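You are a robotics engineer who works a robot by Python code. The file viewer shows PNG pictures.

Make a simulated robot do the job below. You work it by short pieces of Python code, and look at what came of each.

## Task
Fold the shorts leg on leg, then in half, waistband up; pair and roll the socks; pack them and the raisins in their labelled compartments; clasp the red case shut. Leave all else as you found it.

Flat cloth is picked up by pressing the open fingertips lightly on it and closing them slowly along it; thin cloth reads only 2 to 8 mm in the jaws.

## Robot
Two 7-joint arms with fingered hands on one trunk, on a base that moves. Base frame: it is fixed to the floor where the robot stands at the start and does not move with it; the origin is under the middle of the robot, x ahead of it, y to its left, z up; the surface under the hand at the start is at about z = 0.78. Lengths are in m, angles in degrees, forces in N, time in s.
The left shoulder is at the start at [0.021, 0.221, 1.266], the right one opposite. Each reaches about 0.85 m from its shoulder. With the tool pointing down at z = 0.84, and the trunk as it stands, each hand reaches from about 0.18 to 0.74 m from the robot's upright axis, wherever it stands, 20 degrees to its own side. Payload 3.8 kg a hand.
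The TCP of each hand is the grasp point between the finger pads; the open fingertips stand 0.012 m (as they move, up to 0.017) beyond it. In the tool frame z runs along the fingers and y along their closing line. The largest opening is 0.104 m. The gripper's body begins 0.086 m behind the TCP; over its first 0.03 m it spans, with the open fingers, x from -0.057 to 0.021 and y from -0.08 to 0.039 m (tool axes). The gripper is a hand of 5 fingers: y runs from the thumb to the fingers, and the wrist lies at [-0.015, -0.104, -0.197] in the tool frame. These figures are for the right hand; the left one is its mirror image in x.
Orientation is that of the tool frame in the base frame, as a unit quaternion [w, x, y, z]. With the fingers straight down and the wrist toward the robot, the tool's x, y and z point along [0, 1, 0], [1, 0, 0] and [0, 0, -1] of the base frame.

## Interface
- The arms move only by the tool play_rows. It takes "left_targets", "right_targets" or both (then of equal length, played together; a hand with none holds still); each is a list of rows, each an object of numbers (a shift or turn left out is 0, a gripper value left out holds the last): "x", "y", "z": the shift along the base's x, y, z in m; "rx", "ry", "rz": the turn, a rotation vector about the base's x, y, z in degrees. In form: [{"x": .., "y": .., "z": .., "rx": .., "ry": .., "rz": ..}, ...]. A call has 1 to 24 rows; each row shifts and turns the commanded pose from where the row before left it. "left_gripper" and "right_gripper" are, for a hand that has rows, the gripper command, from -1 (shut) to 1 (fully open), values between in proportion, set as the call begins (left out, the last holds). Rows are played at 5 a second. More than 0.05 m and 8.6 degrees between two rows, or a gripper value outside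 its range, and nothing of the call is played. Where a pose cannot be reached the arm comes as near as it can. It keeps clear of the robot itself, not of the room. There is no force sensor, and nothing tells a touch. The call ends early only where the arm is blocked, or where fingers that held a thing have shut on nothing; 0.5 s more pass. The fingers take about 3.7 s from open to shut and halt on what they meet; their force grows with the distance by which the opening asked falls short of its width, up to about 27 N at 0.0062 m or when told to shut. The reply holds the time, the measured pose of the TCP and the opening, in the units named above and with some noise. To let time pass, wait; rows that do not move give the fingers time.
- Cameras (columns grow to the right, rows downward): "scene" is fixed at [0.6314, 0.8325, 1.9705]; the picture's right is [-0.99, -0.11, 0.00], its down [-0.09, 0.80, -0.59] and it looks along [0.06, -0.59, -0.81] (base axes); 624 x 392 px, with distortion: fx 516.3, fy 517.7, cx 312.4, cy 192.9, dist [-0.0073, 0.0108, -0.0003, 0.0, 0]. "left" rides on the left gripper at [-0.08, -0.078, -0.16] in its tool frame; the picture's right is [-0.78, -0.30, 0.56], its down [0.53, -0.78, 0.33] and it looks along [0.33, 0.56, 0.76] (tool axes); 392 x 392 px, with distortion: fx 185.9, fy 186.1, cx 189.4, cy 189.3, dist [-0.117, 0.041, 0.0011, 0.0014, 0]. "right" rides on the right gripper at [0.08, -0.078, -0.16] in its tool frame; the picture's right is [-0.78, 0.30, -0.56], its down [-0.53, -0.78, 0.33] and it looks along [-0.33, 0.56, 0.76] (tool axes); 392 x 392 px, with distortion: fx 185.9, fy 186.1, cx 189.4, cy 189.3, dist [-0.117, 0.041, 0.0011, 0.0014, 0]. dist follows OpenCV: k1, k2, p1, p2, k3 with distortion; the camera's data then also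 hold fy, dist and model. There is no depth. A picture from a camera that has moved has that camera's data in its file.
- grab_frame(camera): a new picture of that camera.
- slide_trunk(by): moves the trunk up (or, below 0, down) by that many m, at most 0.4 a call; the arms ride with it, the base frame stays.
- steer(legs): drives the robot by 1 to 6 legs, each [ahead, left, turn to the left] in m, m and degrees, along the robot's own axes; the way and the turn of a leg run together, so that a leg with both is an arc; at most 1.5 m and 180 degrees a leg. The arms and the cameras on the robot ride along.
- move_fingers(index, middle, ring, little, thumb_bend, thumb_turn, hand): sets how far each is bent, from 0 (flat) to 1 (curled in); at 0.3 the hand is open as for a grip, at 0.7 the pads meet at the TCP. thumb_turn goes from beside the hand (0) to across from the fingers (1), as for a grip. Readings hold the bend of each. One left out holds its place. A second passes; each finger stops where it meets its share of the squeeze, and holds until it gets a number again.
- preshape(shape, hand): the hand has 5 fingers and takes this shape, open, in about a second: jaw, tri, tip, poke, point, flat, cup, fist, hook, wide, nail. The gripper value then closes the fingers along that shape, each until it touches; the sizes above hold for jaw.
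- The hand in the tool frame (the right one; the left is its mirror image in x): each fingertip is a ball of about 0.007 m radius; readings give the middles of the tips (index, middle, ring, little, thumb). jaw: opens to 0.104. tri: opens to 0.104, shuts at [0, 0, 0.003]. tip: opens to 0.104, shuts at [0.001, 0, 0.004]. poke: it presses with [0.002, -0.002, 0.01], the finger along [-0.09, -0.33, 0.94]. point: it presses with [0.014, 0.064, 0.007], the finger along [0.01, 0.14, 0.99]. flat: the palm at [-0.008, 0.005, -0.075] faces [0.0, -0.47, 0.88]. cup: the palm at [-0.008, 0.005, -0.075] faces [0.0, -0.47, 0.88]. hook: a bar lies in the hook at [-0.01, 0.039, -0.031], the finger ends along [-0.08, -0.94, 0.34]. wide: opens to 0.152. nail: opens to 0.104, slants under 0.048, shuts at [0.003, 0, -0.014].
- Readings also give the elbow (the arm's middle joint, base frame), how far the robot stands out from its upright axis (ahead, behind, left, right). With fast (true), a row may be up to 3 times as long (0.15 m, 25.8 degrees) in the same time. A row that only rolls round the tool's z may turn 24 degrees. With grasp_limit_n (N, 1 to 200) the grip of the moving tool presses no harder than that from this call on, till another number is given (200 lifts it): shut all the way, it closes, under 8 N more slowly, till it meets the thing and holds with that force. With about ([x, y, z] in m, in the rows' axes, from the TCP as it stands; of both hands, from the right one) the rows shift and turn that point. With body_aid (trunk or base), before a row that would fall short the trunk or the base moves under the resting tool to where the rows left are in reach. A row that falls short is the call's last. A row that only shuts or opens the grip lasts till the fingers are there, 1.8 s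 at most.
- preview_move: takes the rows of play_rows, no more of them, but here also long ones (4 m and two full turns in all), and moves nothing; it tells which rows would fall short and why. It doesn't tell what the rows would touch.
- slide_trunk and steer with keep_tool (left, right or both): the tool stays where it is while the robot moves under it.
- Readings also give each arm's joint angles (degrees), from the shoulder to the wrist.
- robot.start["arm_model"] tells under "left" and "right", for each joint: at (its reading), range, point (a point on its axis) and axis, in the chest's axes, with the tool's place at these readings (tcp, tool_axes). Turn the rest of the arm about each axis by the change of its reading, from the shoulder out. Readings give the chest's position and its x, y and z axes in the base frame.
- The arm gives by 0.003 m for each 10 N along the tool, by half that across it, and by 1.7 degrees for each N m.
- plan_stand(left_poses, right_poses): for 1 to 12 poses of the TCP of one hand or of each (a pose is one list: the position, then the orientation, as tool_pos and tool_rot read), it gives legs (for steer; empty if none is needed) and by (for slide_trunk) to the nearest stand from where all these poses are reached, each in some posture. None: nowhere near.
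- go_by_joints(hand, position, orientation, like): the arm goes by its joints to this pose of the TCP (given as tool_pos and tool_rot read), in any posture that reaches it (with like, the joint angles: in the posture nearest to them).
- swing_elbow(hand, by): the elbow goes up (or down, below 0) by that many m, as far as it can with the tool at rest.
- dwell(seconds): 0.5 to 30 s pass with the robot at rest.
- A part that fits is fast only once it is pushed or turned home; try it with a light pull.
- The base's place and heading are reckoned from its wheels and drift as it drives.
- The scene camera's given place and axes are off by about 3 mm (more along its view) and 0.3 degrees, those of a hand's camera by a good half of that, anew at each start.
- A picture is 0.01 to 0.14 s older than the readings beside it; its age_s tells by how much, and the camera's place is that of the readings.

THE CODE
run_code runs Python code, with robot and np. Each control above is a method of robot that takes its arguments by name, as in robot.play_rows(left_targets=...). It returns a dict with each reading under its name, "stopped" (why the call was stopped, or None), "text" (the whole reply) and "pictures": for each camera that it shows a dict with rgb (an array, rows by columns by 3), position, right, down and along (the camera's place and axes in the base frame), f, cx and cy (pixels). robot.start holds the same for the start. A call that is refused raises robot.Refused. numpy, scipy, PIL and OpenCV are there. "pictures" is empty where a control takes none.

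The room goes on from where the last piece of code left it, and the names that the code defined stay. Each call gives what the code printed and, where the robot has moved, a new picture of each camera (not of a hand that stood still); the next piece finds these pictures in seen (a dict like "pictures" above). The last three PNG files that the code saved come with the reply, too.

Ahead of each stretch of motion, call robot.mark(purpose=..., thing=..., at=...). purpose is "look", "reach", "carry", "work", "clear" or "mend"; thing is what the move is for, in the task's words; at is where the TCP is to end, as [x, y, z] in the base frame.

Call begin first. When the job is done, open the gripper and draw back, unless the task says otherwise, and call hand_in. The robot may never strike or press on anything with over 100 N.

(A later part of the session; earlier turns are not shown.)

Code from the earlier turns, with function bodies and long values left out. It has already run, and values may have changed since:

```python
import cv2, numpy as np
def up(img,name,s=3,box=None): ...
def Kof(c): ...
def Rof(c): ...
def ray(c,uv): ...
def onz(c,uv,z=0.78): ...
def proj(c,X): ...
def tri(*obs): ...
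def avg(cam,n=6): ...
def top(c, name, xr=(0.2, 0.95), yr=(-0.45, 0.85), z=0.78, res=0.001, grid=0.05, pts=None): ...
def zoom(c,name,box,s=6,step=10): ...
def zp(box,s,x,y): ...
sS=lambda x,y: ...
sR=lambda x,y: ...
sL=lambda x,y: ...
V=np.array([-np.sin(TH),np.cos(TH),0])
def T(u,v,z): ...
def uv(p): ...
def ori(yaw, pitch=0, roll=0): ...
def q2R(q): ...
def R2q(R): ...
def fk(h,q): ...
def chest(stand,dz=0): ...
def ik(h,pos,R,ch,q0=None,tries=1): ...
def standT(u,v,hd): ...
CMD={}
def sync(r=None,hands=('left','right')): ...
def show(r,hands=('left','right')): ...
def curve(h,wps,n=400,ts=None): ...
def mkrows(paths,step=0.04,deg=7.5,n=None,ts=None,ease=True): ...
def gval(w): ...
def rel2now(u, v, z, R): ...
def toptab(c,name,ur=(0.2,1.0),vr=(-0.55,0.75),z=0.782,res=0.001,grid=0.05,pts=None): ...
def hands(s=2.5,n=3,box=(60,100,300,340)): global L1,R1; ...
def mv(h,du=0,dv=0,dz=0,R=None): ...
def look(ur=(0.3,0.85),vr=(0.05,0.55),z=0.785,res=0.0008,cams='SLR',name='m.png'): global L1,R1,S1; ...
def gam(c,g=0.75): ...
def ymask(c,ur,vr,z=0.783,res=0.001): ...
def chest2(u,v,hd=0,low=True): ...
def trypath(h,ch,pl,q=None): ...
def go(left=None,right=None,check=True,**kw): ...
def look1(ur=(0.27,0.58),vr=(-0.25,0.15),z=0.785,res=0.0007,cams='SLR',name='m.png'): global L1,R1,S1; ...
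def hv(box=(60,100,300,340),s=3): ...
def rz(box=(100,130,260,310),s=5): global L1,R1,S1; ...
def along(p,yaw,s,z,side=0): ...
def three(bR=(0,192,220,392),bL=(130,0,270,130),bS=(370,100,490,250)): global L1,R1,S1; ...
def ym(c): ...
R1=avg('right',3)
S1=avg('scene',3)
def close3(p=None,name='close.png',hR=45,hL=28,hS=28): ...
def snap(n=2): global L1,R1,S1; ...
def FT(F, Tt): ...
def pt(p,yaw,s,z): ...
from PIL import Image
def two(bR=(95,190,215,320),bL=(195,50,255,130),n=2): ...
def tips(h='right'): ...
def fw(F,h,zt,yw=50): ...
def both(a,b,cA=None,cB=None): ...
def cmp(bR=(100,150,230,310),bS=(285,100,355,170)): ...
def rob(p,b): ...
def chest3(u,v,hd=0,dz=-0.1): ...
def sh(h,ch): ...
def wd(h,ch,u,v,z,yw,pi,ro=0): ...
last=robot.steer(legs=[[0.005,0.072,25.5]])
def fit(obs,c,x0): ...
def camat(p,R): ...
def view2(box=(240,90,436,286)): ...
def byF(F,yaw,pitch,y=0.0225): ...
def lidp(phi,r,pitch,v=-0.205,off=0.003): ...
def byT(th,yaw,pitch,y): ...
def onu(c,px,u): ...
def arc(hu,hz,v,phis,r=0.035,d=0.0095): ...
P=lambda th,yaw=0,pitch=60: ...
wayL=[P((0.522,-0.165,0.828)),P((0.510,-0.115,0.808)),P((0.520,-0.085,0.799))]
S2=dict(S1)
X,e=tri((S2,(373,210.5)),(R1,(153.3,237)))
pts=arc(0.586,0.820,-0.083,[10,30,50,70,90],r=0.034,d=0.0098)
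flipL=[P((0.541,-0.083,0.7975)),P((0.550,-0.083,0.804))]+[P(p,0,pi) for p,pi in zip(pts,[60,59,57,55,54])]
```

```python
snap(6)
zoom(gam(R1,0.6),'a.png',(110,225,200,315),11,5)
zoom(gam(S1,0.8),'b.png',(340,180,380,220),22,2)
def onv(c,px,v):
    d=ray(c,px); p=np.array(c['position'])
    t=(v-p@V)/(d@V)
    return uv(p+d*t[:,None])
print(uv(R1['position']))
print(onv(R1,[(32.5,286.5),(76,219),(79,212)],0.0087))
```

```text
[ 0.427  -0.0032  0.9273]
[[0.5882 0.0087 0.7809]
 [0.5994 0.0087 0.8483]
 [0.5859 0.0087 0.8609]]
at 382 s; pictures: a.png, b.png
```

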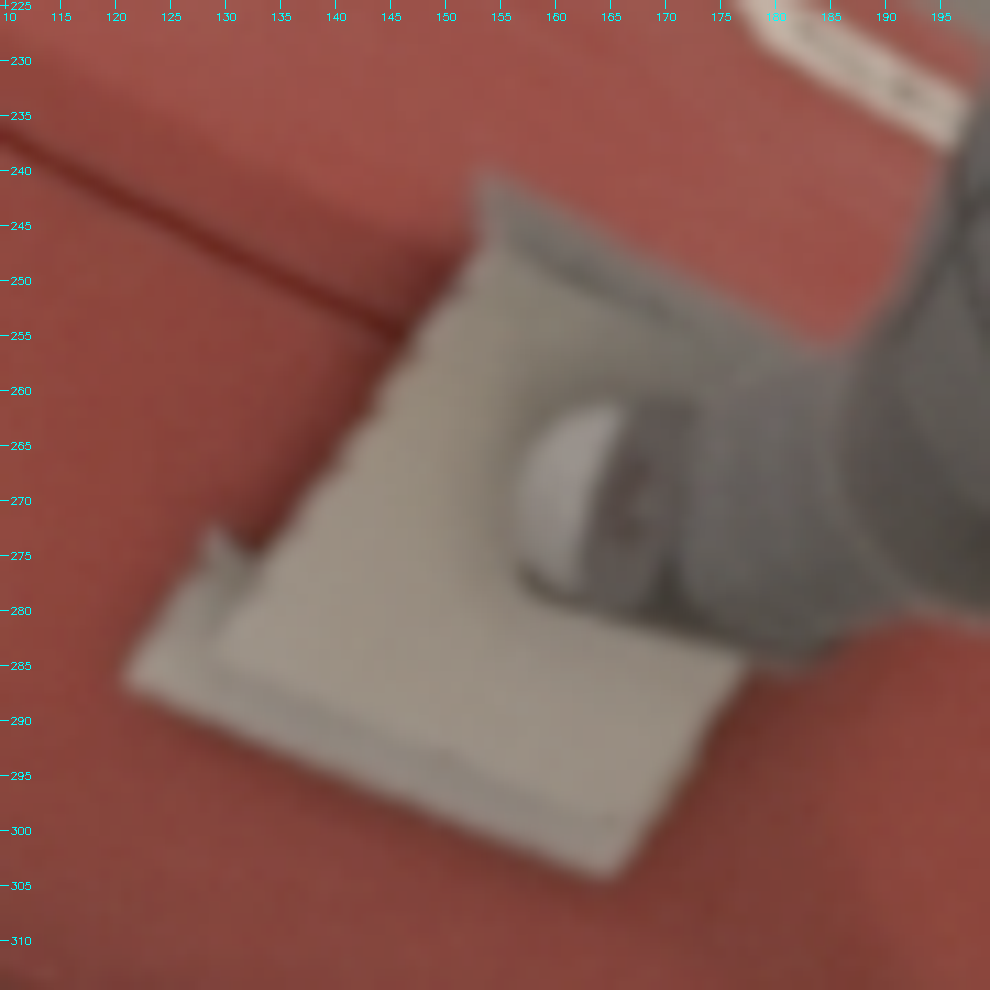

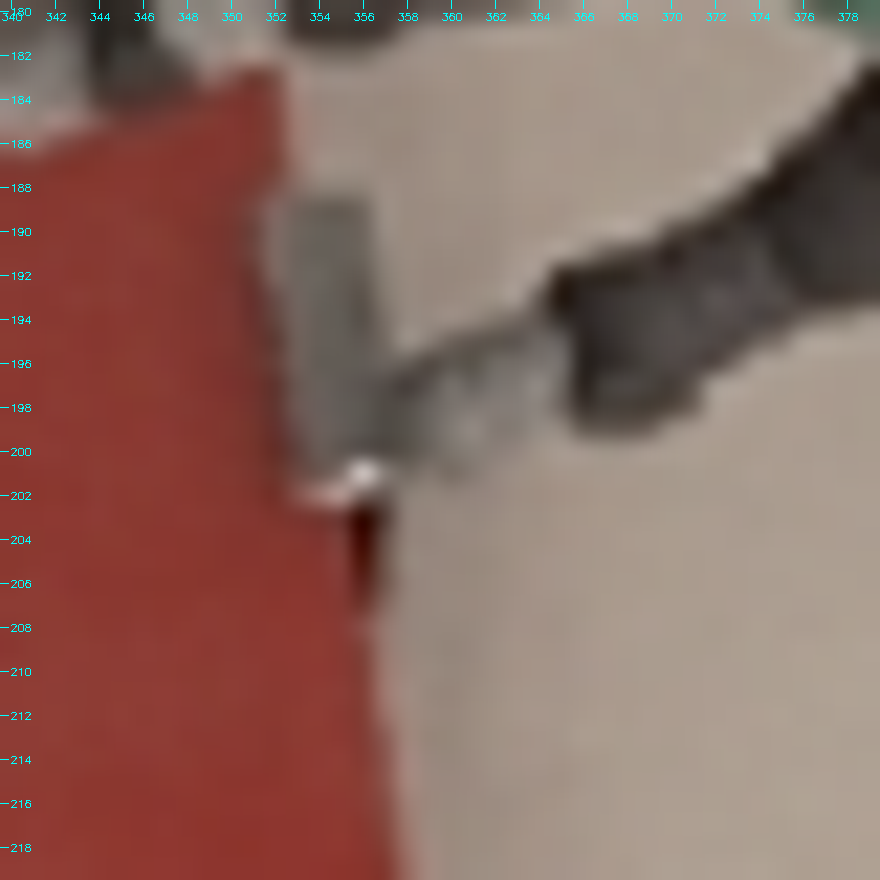

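```python
for v in (-0.060,-0.0615,-0.063):
    e=onv(R1,[(154.5,247),(129,284),(153,240.3)],v); print(v,e,np.degrees(np.arctan2(e[0,0]-e[1,0],e[0,2]-e[1,2])))
print(onu(R1,[(121,286.5),(129,273.5),(165,304.5),(129,284),(163,300),(177.5,284.5)],0.586))
print(onv(R1,[(121,286.5),(129,274)],-0.0575))
print(onv(R1,[(163,300),(177.5,284.5)],-0.104))
S2=dict(S1); S2['position']=np.array(S1['position'])-T(0.011,0,0.003)
print(uv(onz(S2,[(351.2,188.7),(356.4,188.5),(352.5,201),(357.7,201)],0.868)), uv(onz(S2,[(352.5,186),(356.5,211)],0.859)))
```

```text
-0.06 [[ 0.5779 -0.06    0.8682]
 [ 0.5781 -0.06    0.826 ]
 [ 0.5914 -0.06    0.868 ]] -0.27154194568449236
-0.0615 [[ 0.5819 -0.0615  0.8666]
 [ 0.5821 -0.0615  0.8233]
 [ 0.5957 -0.0615  0.8665]] -0.26464375084403263
-0.063 [[ 0.5858 -0.063   0.865 ]
 [ 0.5861 -0.063   0.8206]
 [ 0.6001 -0.063   0.8649]] -0.38712775415090867
[[ 0.586  -0.0577  0.8151]
 [ 0.586  -0.057   0.8306]
 [ 0.586  -0.1087  0.8144]
 [ 0.586  -0.063   0.8207]
 [ 0.586  -0.1036  0.8184]
 [ 0.586  -0.1069  0.8404]]
[[ 0.5854 -0.0575  0.8155]
 [ 0.5866 -0.0575  0.8298]]
[[ 0.5866 -0.104   0.818 ]
 [ 0.5816 -0.104   0.8428]]
[[ 0.595  -0.1054  0.868 ]
 [ 0.5811 -0.1048  0.868 ]
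 [ 0.5968 -0.0656  0.868 ]
 [ 0.5833 -0.0645  0.868 ]] [[ 0.5889 -0.1206  0.859 ]
 [ 0.5892 -0.0396  0.859 ]]
at 382 s; pictures: none, as the robot has not moved
```

```python
tgt=P((0.5788,-0.083,0.854),0,54)
robot.mark(purpose='work',thing='left clasp of the red case',at=[float(x) for x in tgt[0]])
go(right=[tgt],n=2)
print(uv(tips()[4]))
RP=R1;SP=S1
snap(6)
a=zoom(gam(RP,0.6),None,(110,225,200,315),7,5);b=zoom(gam(R1,0.6),None,(110,225,200,315),7,5)
Image.fromarray(np.hstack([a,b])).save('a.png')
a=zoom(gam(SP,0.8),None,(335,180,385,250),12,5);b=zoom(gam(S1,0.8),None,(335,180,385,250),12,5)
Image.fromarray(np.hstack([a,b])).save('b.png')
```

```text
2 rows
t 382.8 stopped None base [0.0151, 0.1778, 27.1] chest [0.0217, 0.1815, 1.1657]
  right uvz [ 0.6046 -0.083   0.8949] err mm [-0.6  0.  -0.5] deg [0.  0.1 0. ] w 0.0838 bend [0.38, 0.38, 0.38, 0.38, 0.38, 0.98] q [-20, 2, 24, 126, 24, -11, -11]
[ 0.5775 -0.0826  0.8532]
at 383 s; pictures: scene, a.png, b.png
```

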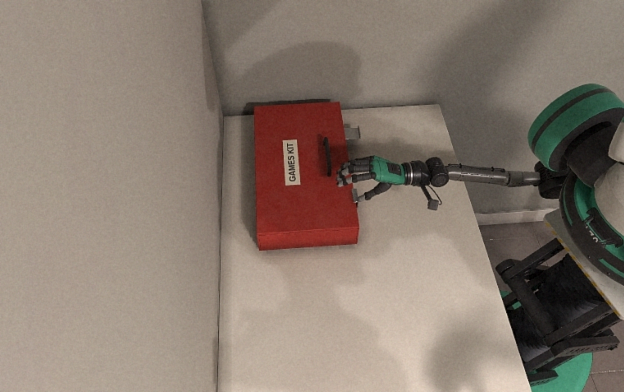

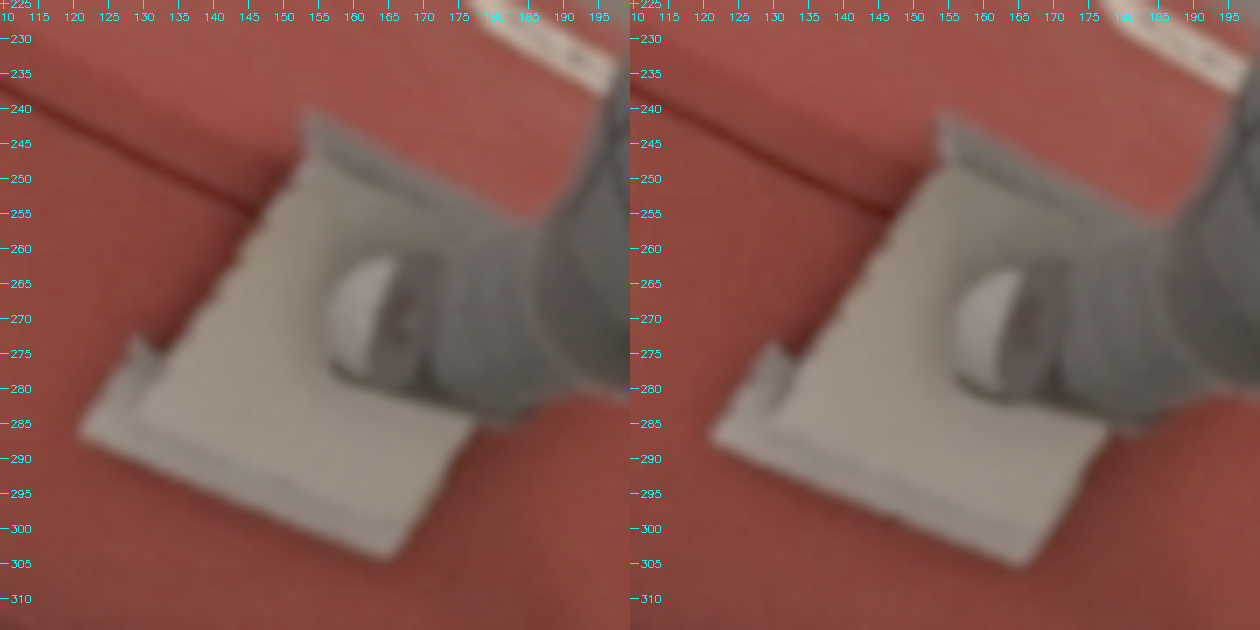

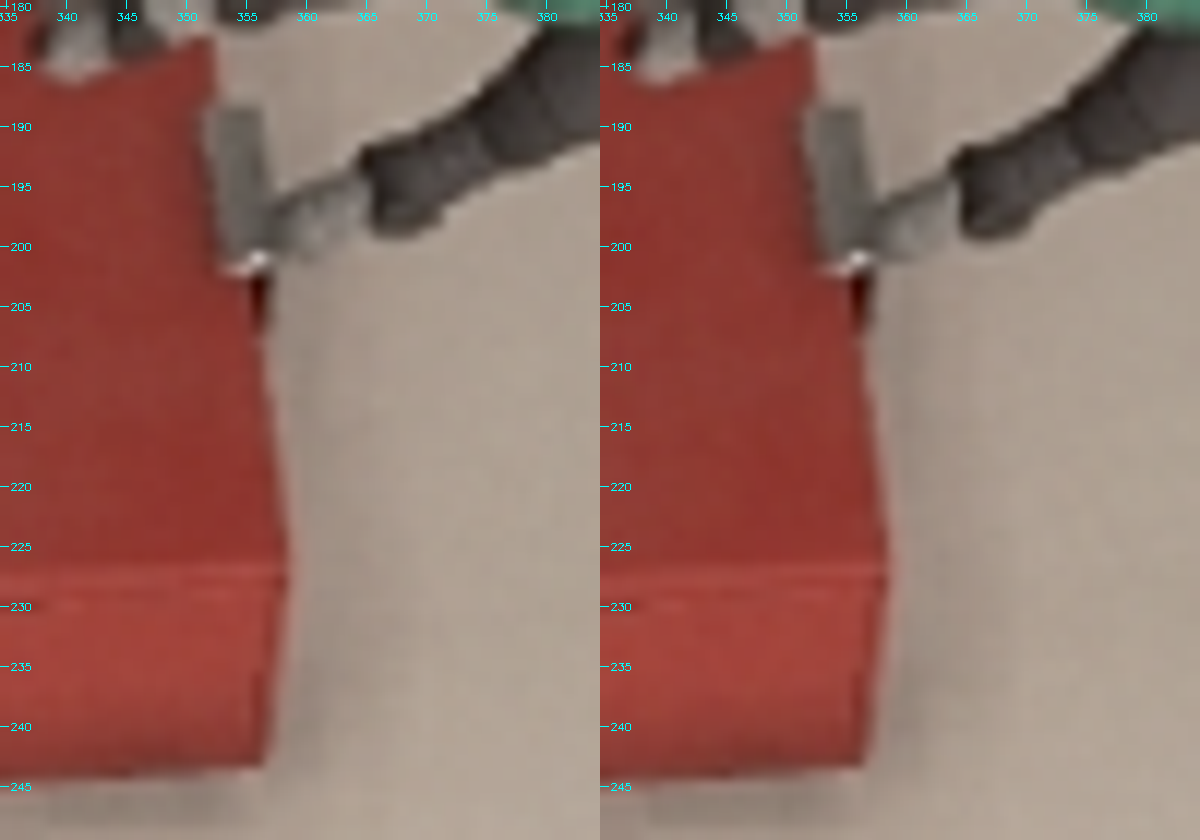

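```python
wayR=[P((0.555,-0.098,0.850),0,55),P((0.522,-0.19,0.830),-2,57),P((0.508,-0.295,0.807),-5,60),P((0.520,-0.344,0.799),-6,60)]
robot.mark(purpose='reach',thing='right clasp of the red case',at=[float(x) for x in wayR[-1][0]])
go(right=wayR,n=12)
print(uv(tips()))
snap(4)
Image.fromarray(cv2.resize(gam(R1,0.7)['rgb'],None,fx=3,fy=3,interpolation=cv2.INTER_CUBIC)).save('a.png')
zoom(gam(S1,0.8),'b.png',(310,90,450,230),7,10)
```

```text
12 rows
t 385.5 stopped None base [0.0151, 0.1778, 27.1] chest [0.0218, 0.1812, 1.1663]
  right uvz [ 0.5419 -0.347   0.8425] err mm [ 0.2 -0.7 -0.4] deg [0.3 0.1 0. ] w 0.0838 bend [0.38, 0.38, 0.38, 0.38, 0.38, 0.98] q [-45, 34, 36, 94, 39, 32, 14]
[[ 0.5699 -0.3452  0.8826]
 [ 0.5684 -0.3615  0.8833]
 [ 0.5643 -0.3776  0.8858]
 [ 0.549  -0.3901  0.8934]
 [ 0.5196 -0.344   0.7981]]
at 386 s; pictures: scene, right, a.png, b.png
```

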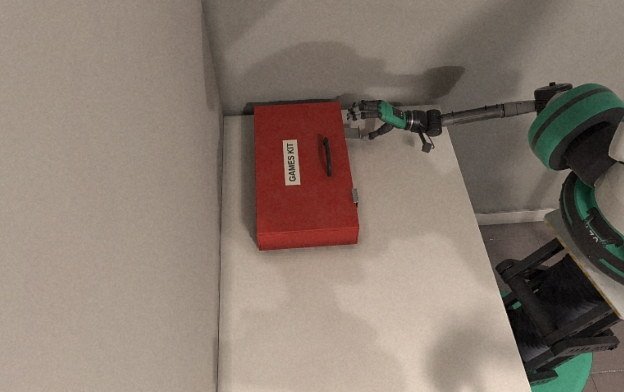

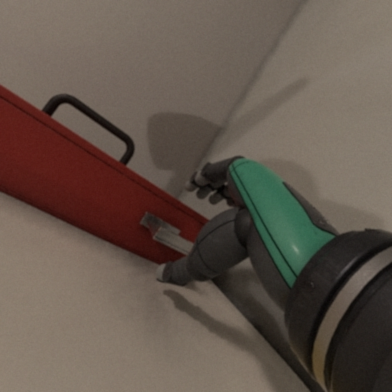

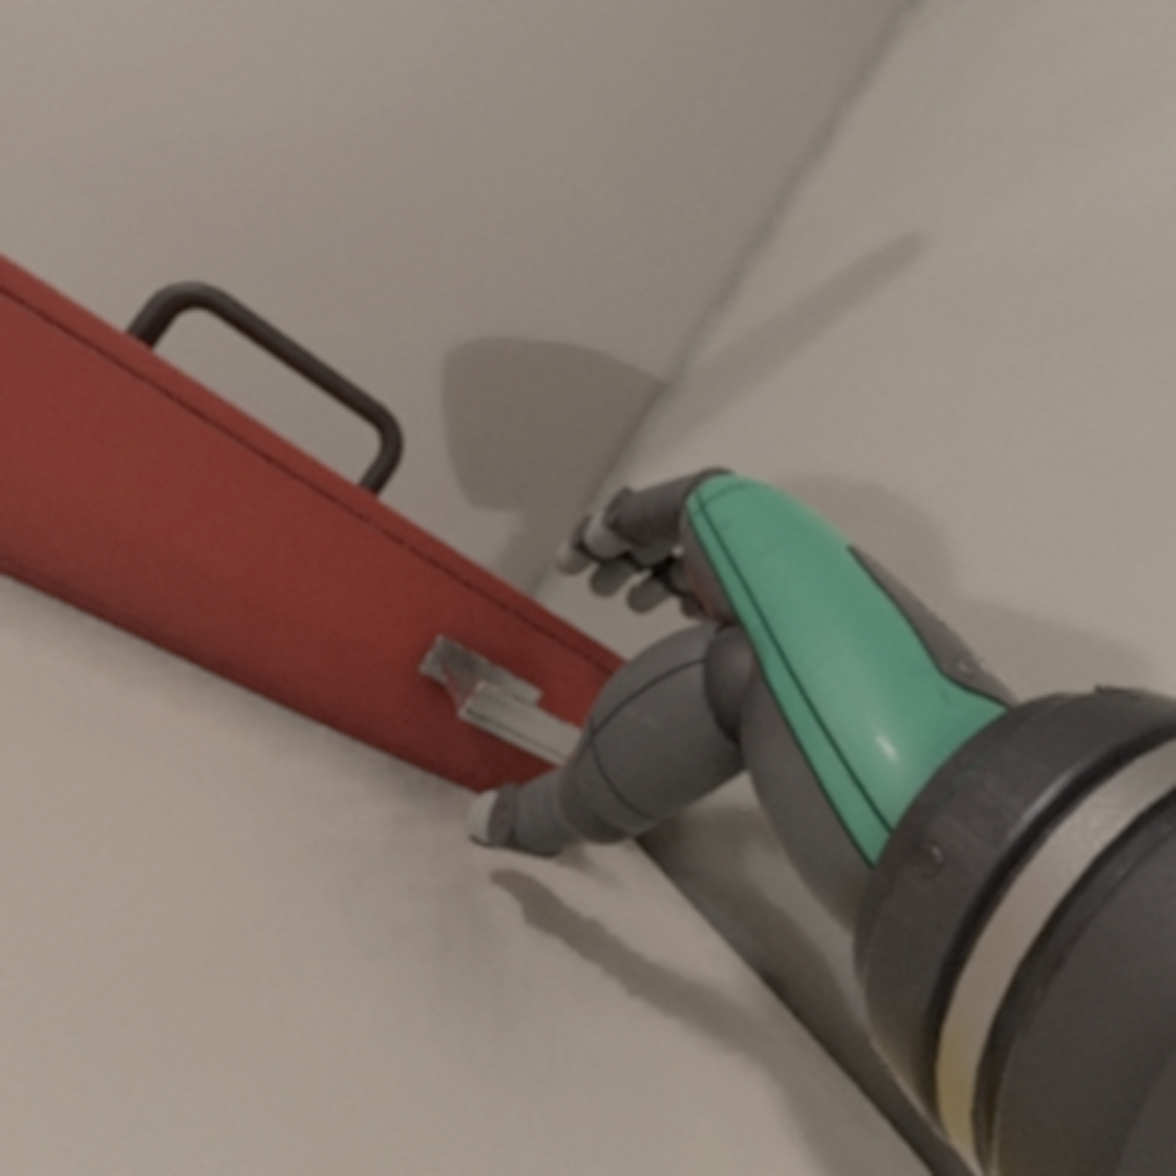

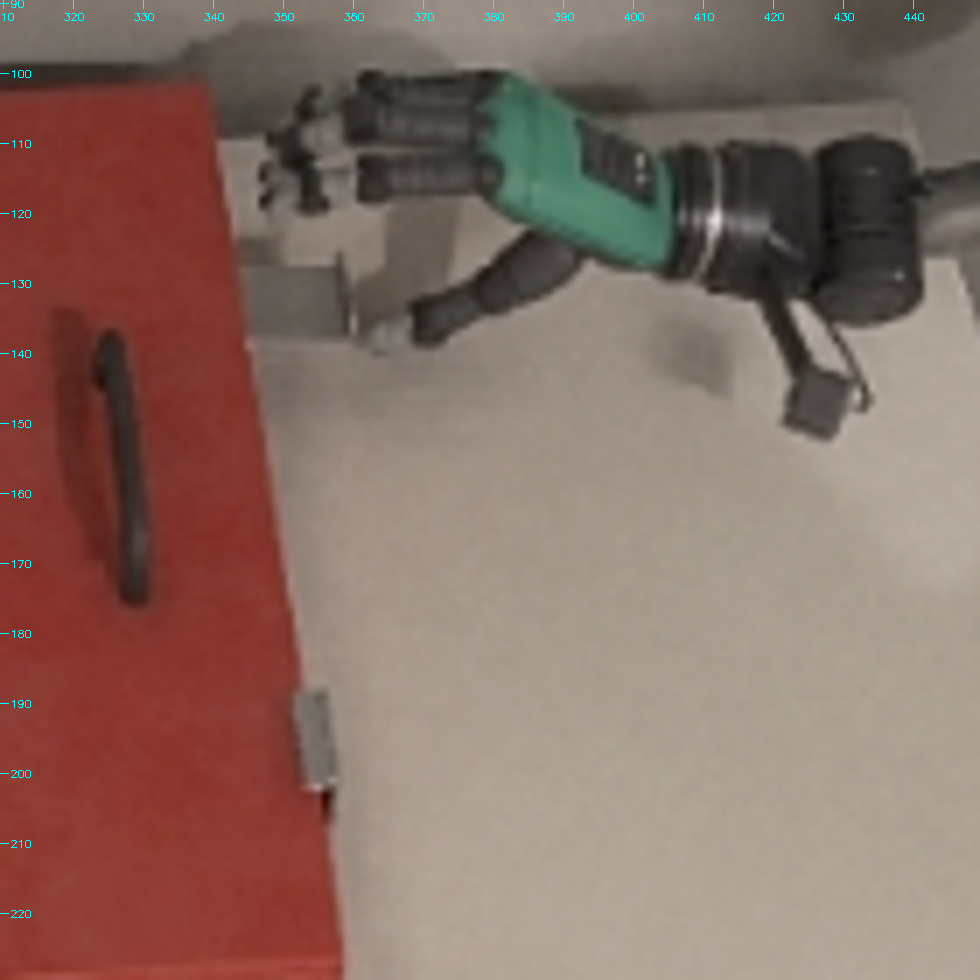

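```python
show(last,['right'])
S2=dict(S1); S2['position']=np.array(S1['position'])-T(0.011,0,0.003)
X,e=tri((S2,(359,138)),(R1,(152.5,238))); print('tip left bottom',uv(X),e)
X,e=tri((S2,(363,137.5)),(R1,(162.5,272.5))); print('thumb',uv(X),e, uv(tips()[4]))
for u in (0.583,0.586): print(u,onu(R1,[(146,211),(139.5,222.5),(181,230.5)],u))
print(onu(R1,[(152.5,238),(160,226),(188,254)],0.536))
print(onu(R1,[(0,95),(100,158.5),(200,221),(0,190),(100,239),(155,262)],0.587))
```

```text
t 385.5 stopped None base [0.0151, 0.1778, 27.1] chest [0.0218, 0.1812, 1.1663]
  right uvz [ 0.5419 -0.347   0.8425] err mm [ 0.2 -0.7 -0.4] deg [0.3 0.1 0. ] w 0.0838 bend [0.38, 0.38, 0.38, 0.38, 0.38, 0.98] q [-45, 34, 36, 94, 39, 32, 14]
tip left bottom [ 0.5398 -0.3248  0.8161] [0.0023, 0.0023]
thumb [ 0.5232 -0.3446  0.7951] [0.0022, 0.0022] [ 0.5196 -0.344   0.7981]
0.583 [[ 0.583  -0.3168  0.8286]
 [ 0.583  -0.3177  0.8133]
 [ 0.583  -0.3705  0.8287]]
0.586 [[ 0.586  -0.3178  0.8282]
 [ 0.586  -0.3187  0.8127]
 [ 0.586  -0.3722  0.8283]]
[[ 0.536  -0.3212  0.8155]
 [ 0.536  -0.3212  0.8288]
 [ 0.536  -0.3654  0.8167]]
[[ 0.587  -0.1477  0.8515]
 [ 0.587  -0.244   0.8515]
 [ 0.587  -0.3903  0.8518]
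 [ 0.587  -0.187   0.7775]
 [ 0.587  -0.29    0.7753]
 [ 0.587  -0.3649  0.7767]]
at 386 s; pictures: none, as the robot has not moved
```

```python
pts=arc(0.585,0.820,-0.345,[10,30,50,70],r=0.034,d=0.0098)+[(0.5775,-0.345,0.854)]
flipR=[P((0.540,-0.345,0.7975),-6),P((0.549,-0.345,0.804),-6)]+[P(p,-6,pi) for p,pi in zip(pts,[60,59,57,55,54])]
robot.mark(purpose='work',thing='right clasp of the red case',at=[float(x) for x in flipR[-1][0]])
go(right=flipR,n=14)
print(uv(tips()))
SP=S1
snap(6)
Image.fromarray(cv2.resize(gam(R1,0.7)['rgb'],None,fx=3,fy=3,interpolation=cv2.INTER_CUBIC)).save('a.png')
zoom(gam(R1,0.6),'b.png',(110,225,200,315),11,5)
a=zoom(gam(SP,0.8),None,(320,90,380,215),8,5);b=zoom(gam(S1,0.8),None,(320,90,380,215),8,5)
Image.fromarray(np.hstack([a,b])).save('c.png')
```

```text
14 rows
t 388.8 stopped None base [0.0151, 0.1778, 27.1] chest [0.0211, 0.1814, 1.1663]
  right uvz [ 0.6026 -0.3479  0.8958] err mm [-1.1 -0.1  0.4] deg [ 0.1  0.  -0.1] w 0.0845 bend [0.38, 0.38, 0.38, 0.38, 0.38, 0.98] q [-42, 40, 42, 98, 42, 13, 15]
[[ 0.6346 -0.3465  0.9327]
 [ 0.6331 -0.3628  0.9335]
 [ 0.6293 -0.3789  0.9362]
 [ 0.6148 -0.3914  0.9453]
 [ 0.5734 -0.3453  0.8523]]
at 389 s; pictures: scene, right, a.png, b.png, c.png
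```

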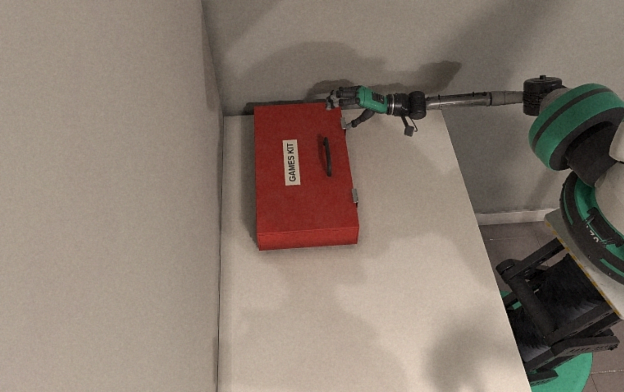

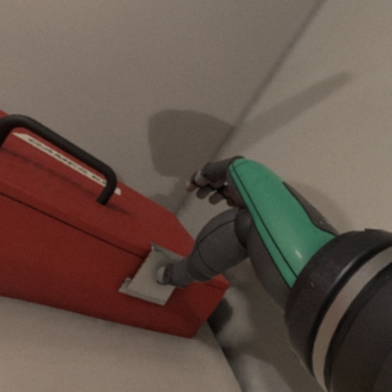

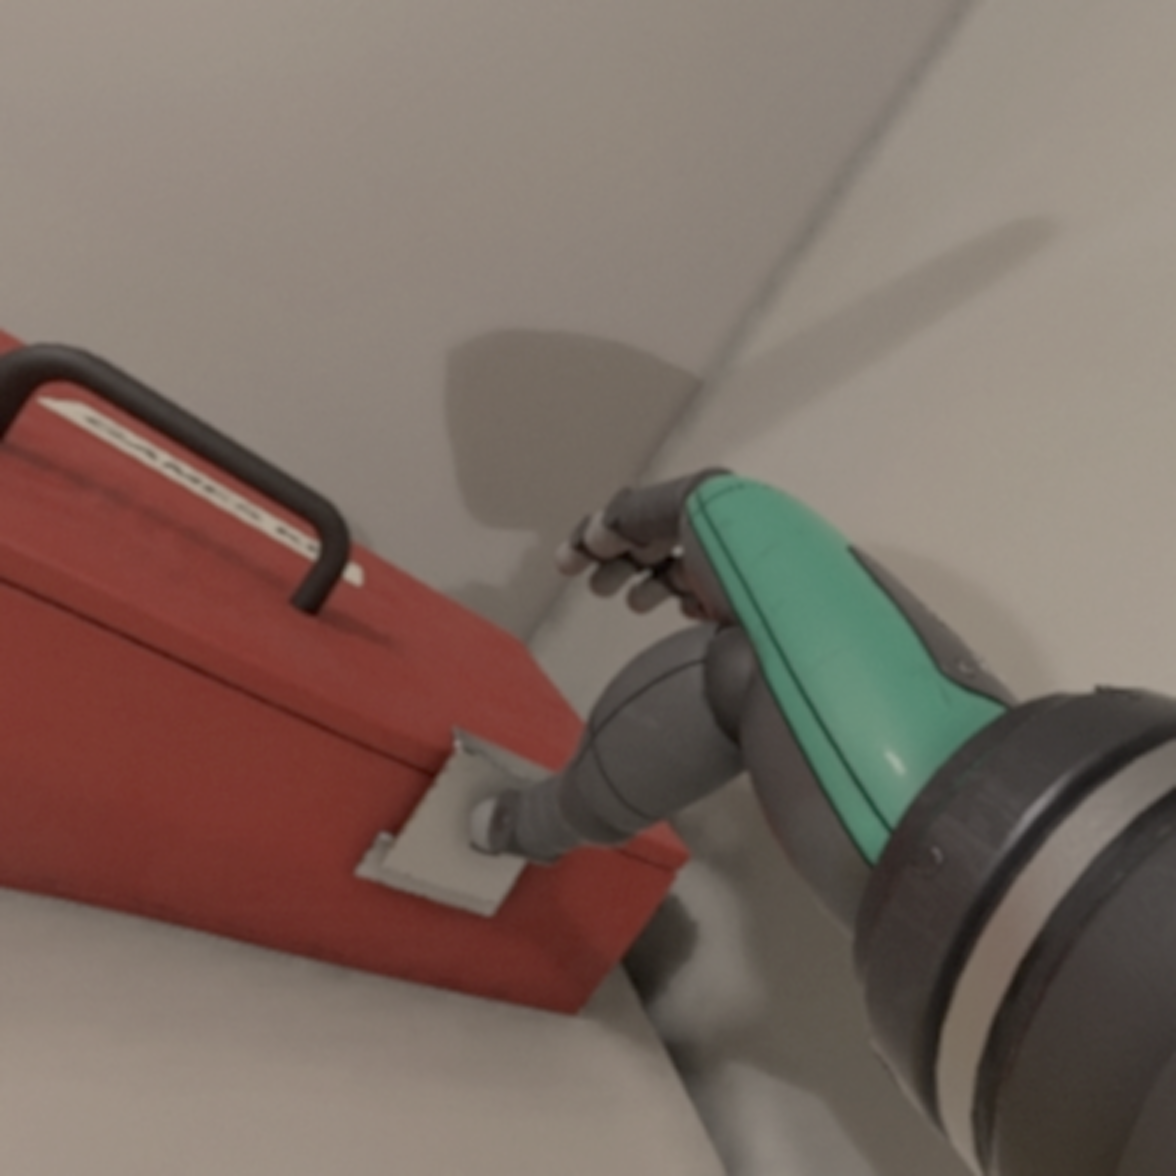

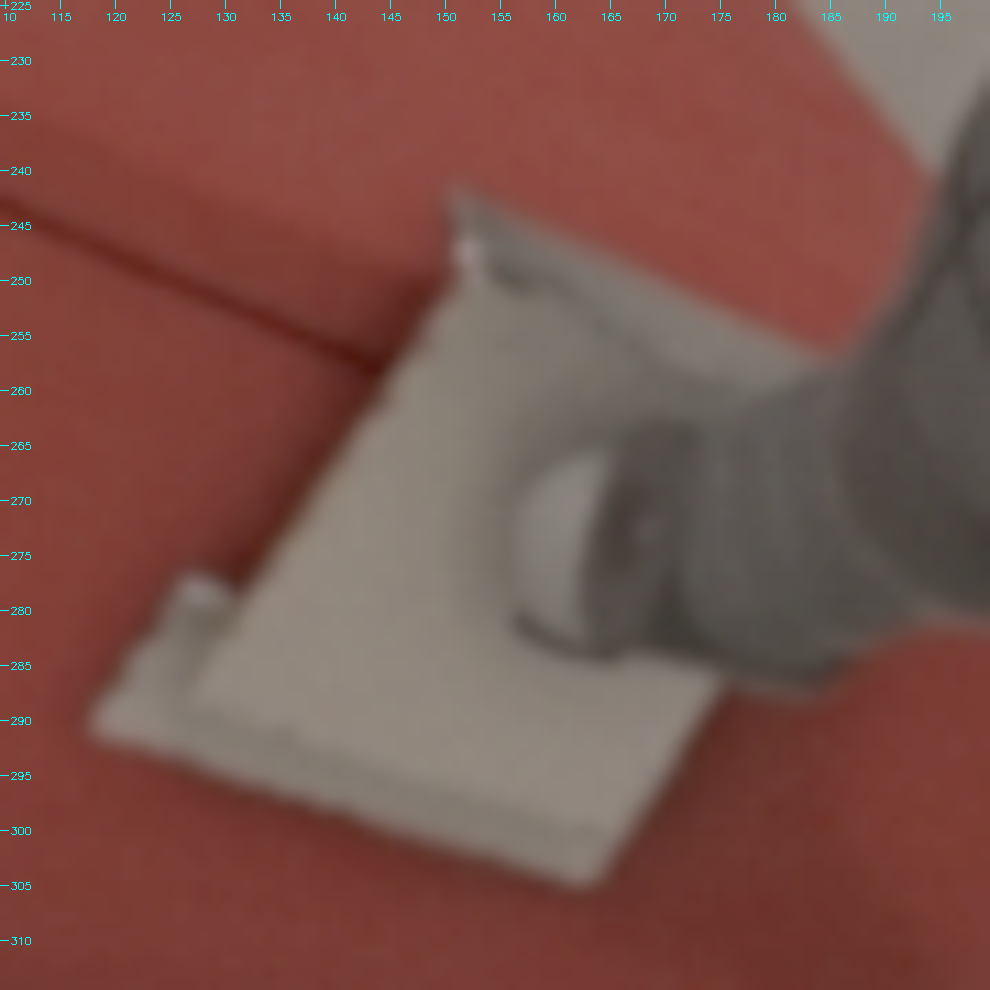

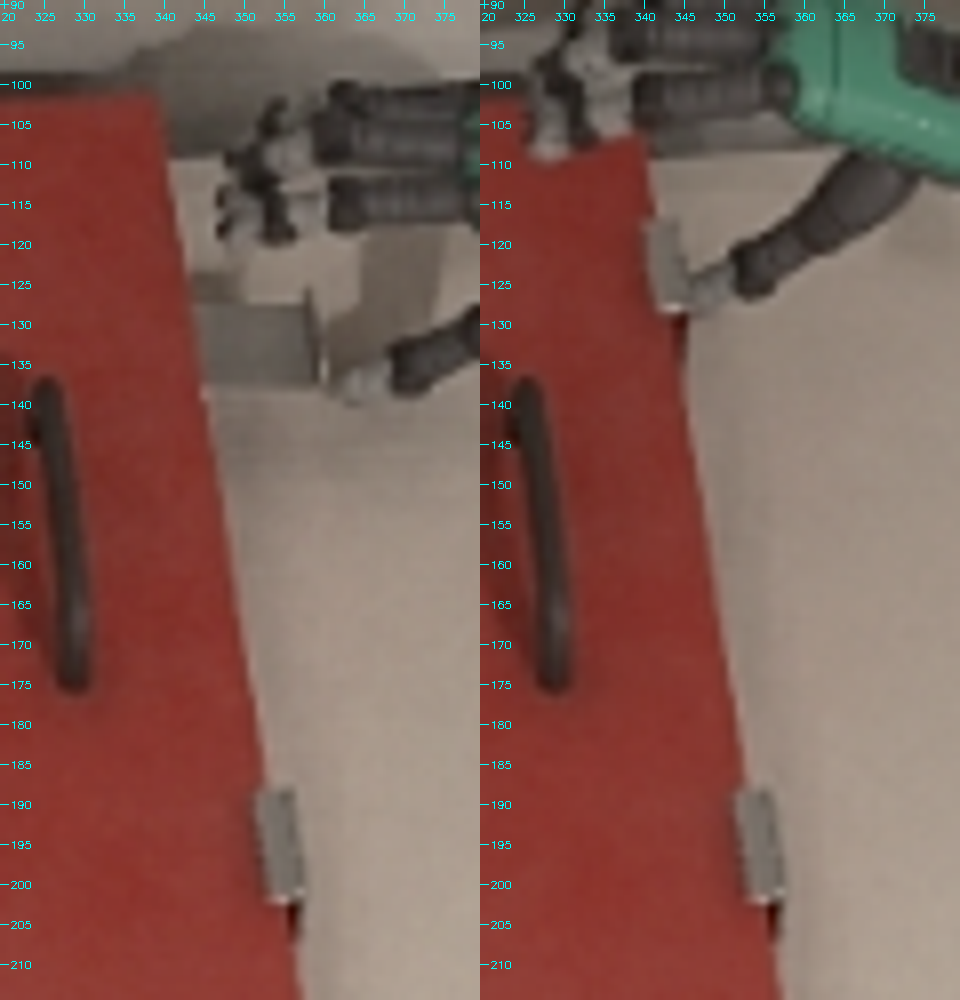

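```python
e=onv(R1,[(152,249),(126.5,288.5)],-0.3225); print(e,'tilt',np.degrees(np.arctan2(e[0,0]-e[1,0],e[0,2]-e[1,2])))
back=[P((0.545,-0.340,0.860),-5,54),(T(0.485,-0.305,0.945),ori(0,50))]
robot.mark(purpose='clear',thing='red case',at=[float(x) for x in back[-1][0]])
out,N=mkrows({'right':back},0.045,8.2,7,None,True)
rows=out['right'][0]
print(robot.preview_move(right_targets=rows)['text'][:200])
last=robot.play_rows(right_targets=rows,left_targets=[dict(x=0.0,y=0.0,z=0.0) for _ in rows],right_gripper=1,left_gripper=1)
CMD['right']=back[-1]
show(last)
snap(6)
Image.fromarray(cv2.resize(gam(R1,0.7)['rgb'],None,fx=3,fy=3,interpolation=cv2.INTER_CUBIC)).save('a.png')
zoom(gam(S1,0.8),'b.png',(240,85,440,260),6,10)
```

```text
[[ 0.5821 -0.3225  0.8645]
 [ 0.5797 -0.3225  0.8212]] tilt 3.1725014195315344
every row is in reach
right fingertips at the last pose, as now bent (base frame): [[0.567, -0.194, 0.98], [0.57, -0.211, 0.98], [0.571, -0.228, 0.983], [0.562, -0.244, 0.993], [0.503, -0.214, 0.904]]
t 390.7 stopped None base [0.0151, 0.1778, 27.1] chest [0.0216, 0.1817, 1.1655]
  left uvz [0.3702 0.5244 0.9105] err mm [ 0.  -0.5  0.4] deg [0. 0. 0.] w 0.0963 bend [0.31, 0.3, 0.3, 0.31, 0.34, 0.98] q [74, 88, -76, 122, 106, -51, -36]
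  right uvz [ 0.4847 -0.3048  0.9452] err mm [-0.3  0.2  0.2] deg [-0.2  0.3 -0.3] w 0.0975 bend [0.31, 0.3, 0.3, 0.3, 0.34, 0.97] q [-67, 24, 58, 122, 13, 14, 50]
at 401 s; pictures: scene, right, left, a.png, b.png
```

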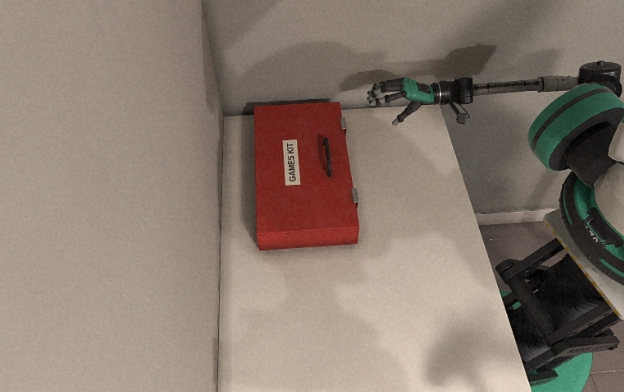

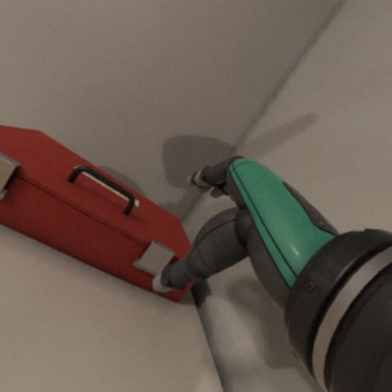

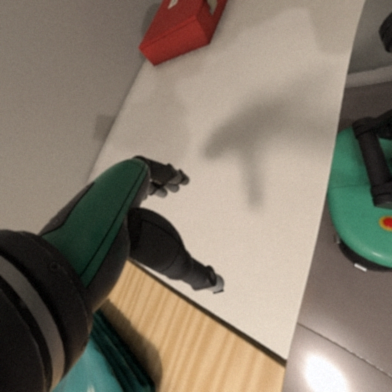

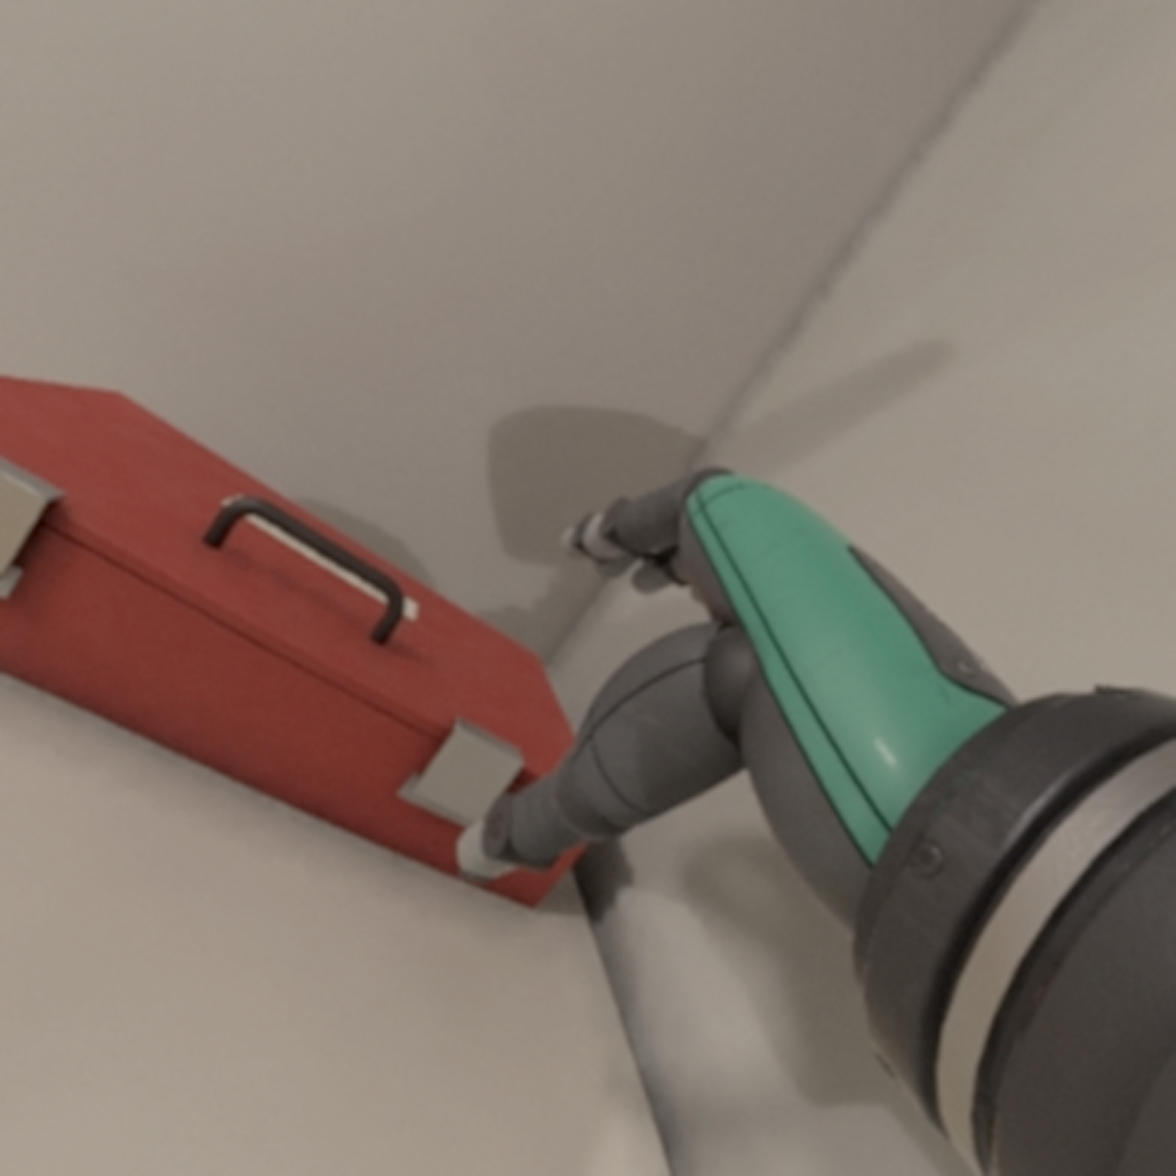

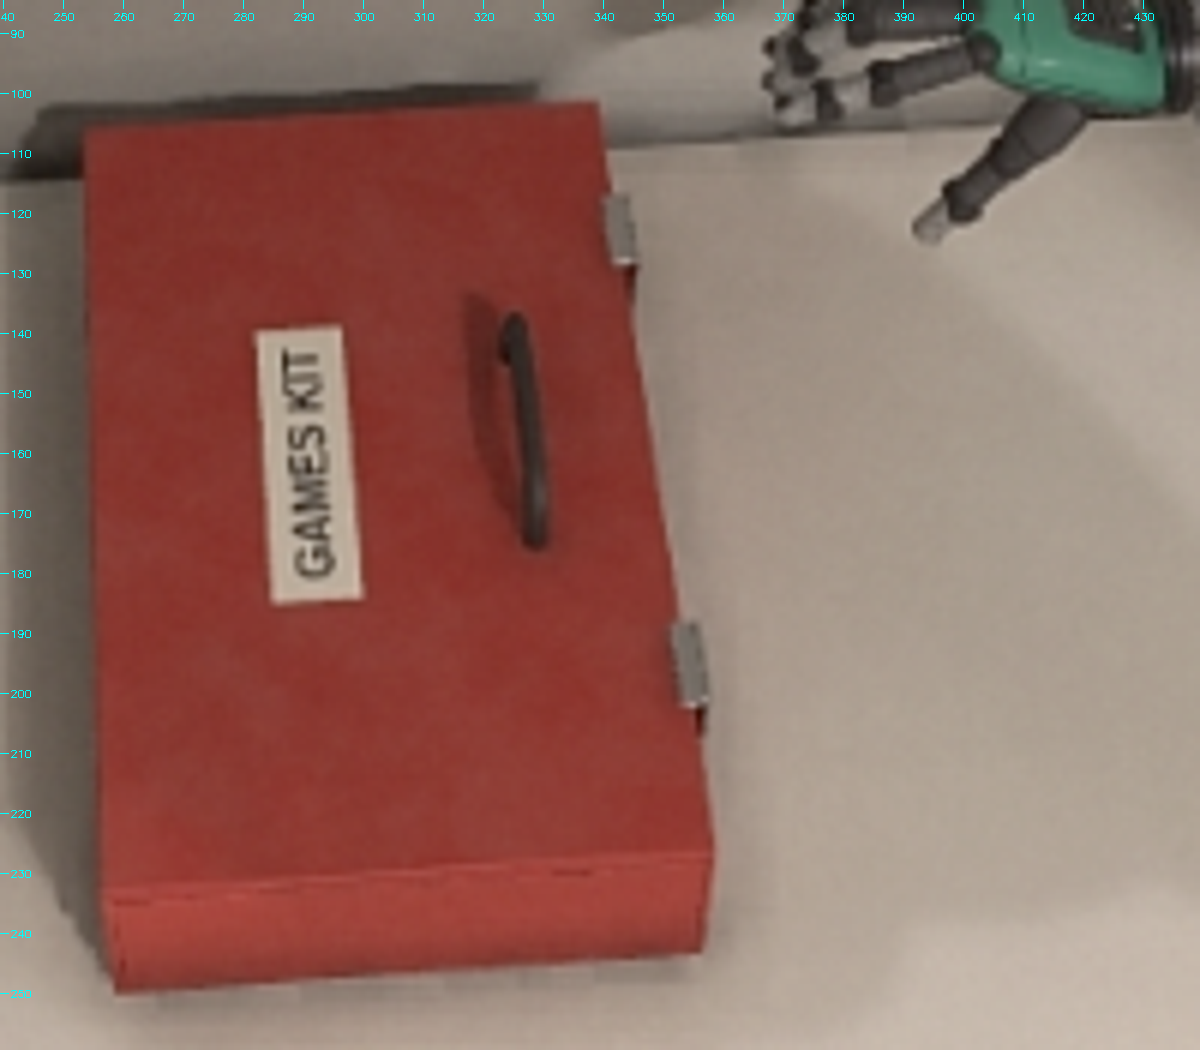

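```python
s0=robot.start['pictures']['scene']['rgb']
Image.fromarray(np.vstack([cv2.resize(s0,None,fx=1.8,fy=1.8,interpolation=cv2.INTER_CUBIC),cv2.resize(S1['rgb'],None,fx=1.8,fy=1.8,interpolation=cv2.INTER_CUBIC)])).save('a.png')
c0=dict(S1); c0['rgb']=s0
Image.fromarray(np.hstack([zoom(gam(c0,0.8),None,(240,200,380,260),5,10),zoom(gam(S1,0.8),None,(240,200,380,260),5,10)])).save('b.png')
print(uv(tips('right')),uv(tips('left')), uv(last['right_elbow']))
```

```text
[[ 0.5235 -0.2988  0.9875]
 [ 0.5259 -0.3162  0.9876]
 [ 0.5232 -0.3327  0.9909]
 [ 0.5073 -0.3482  1.001 ]
 [ 0.4468 -0.3047  0.8985]] [[0.4058 0.4783 0.9078]
 [0.4183 0.4887 0.9062]
 [0.4309 0.4987 0.9104]
 [0.4411 0.5126 0.9303]
 [0.3296 0.5684 0.9097]] [-0.0396 -0.2298  1.0749]
at 401 s; pictures: a.png, b.png
```

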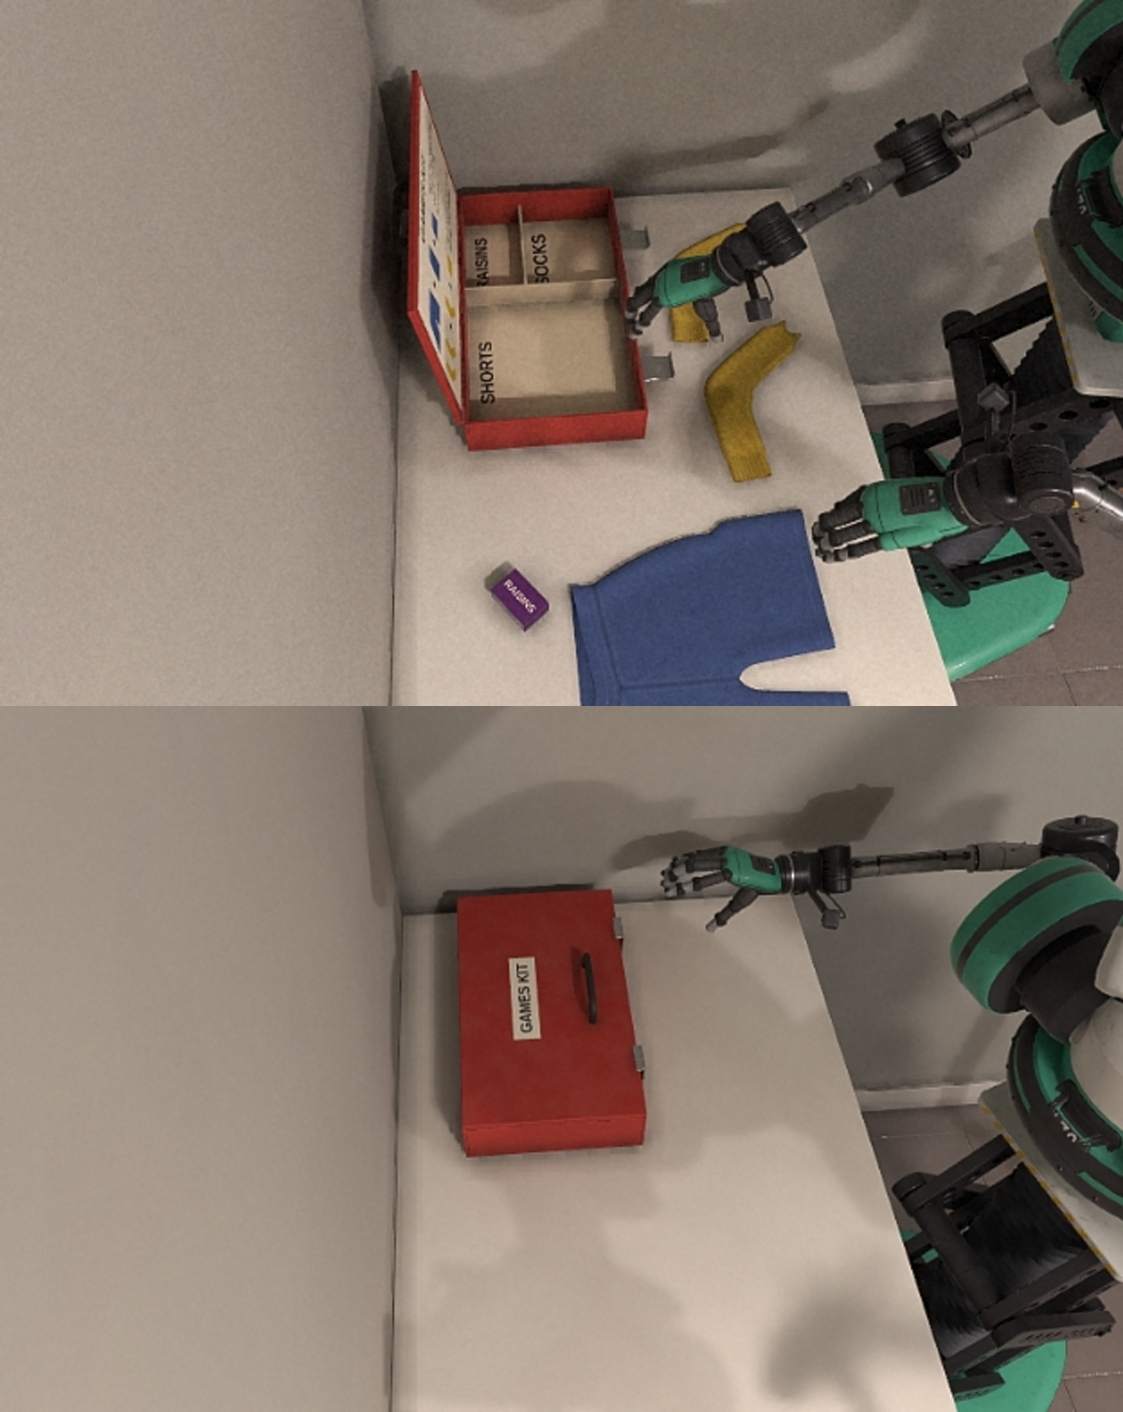

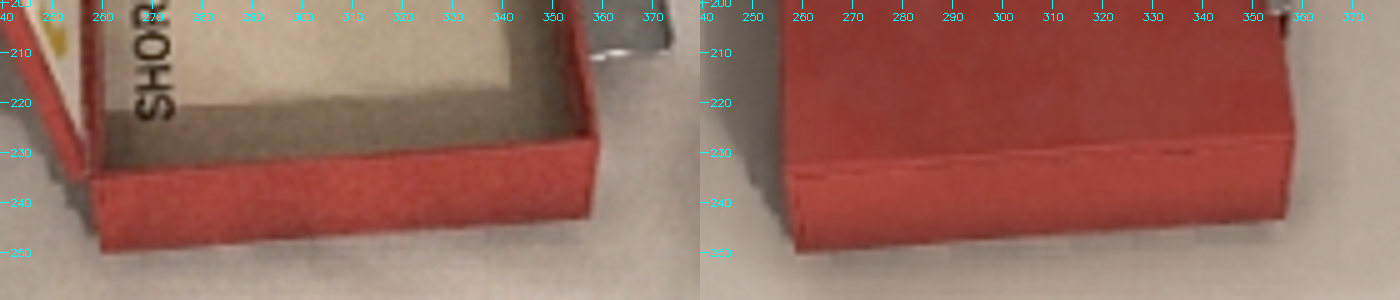

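Request:
hand_in()

```text
Handed in.
```

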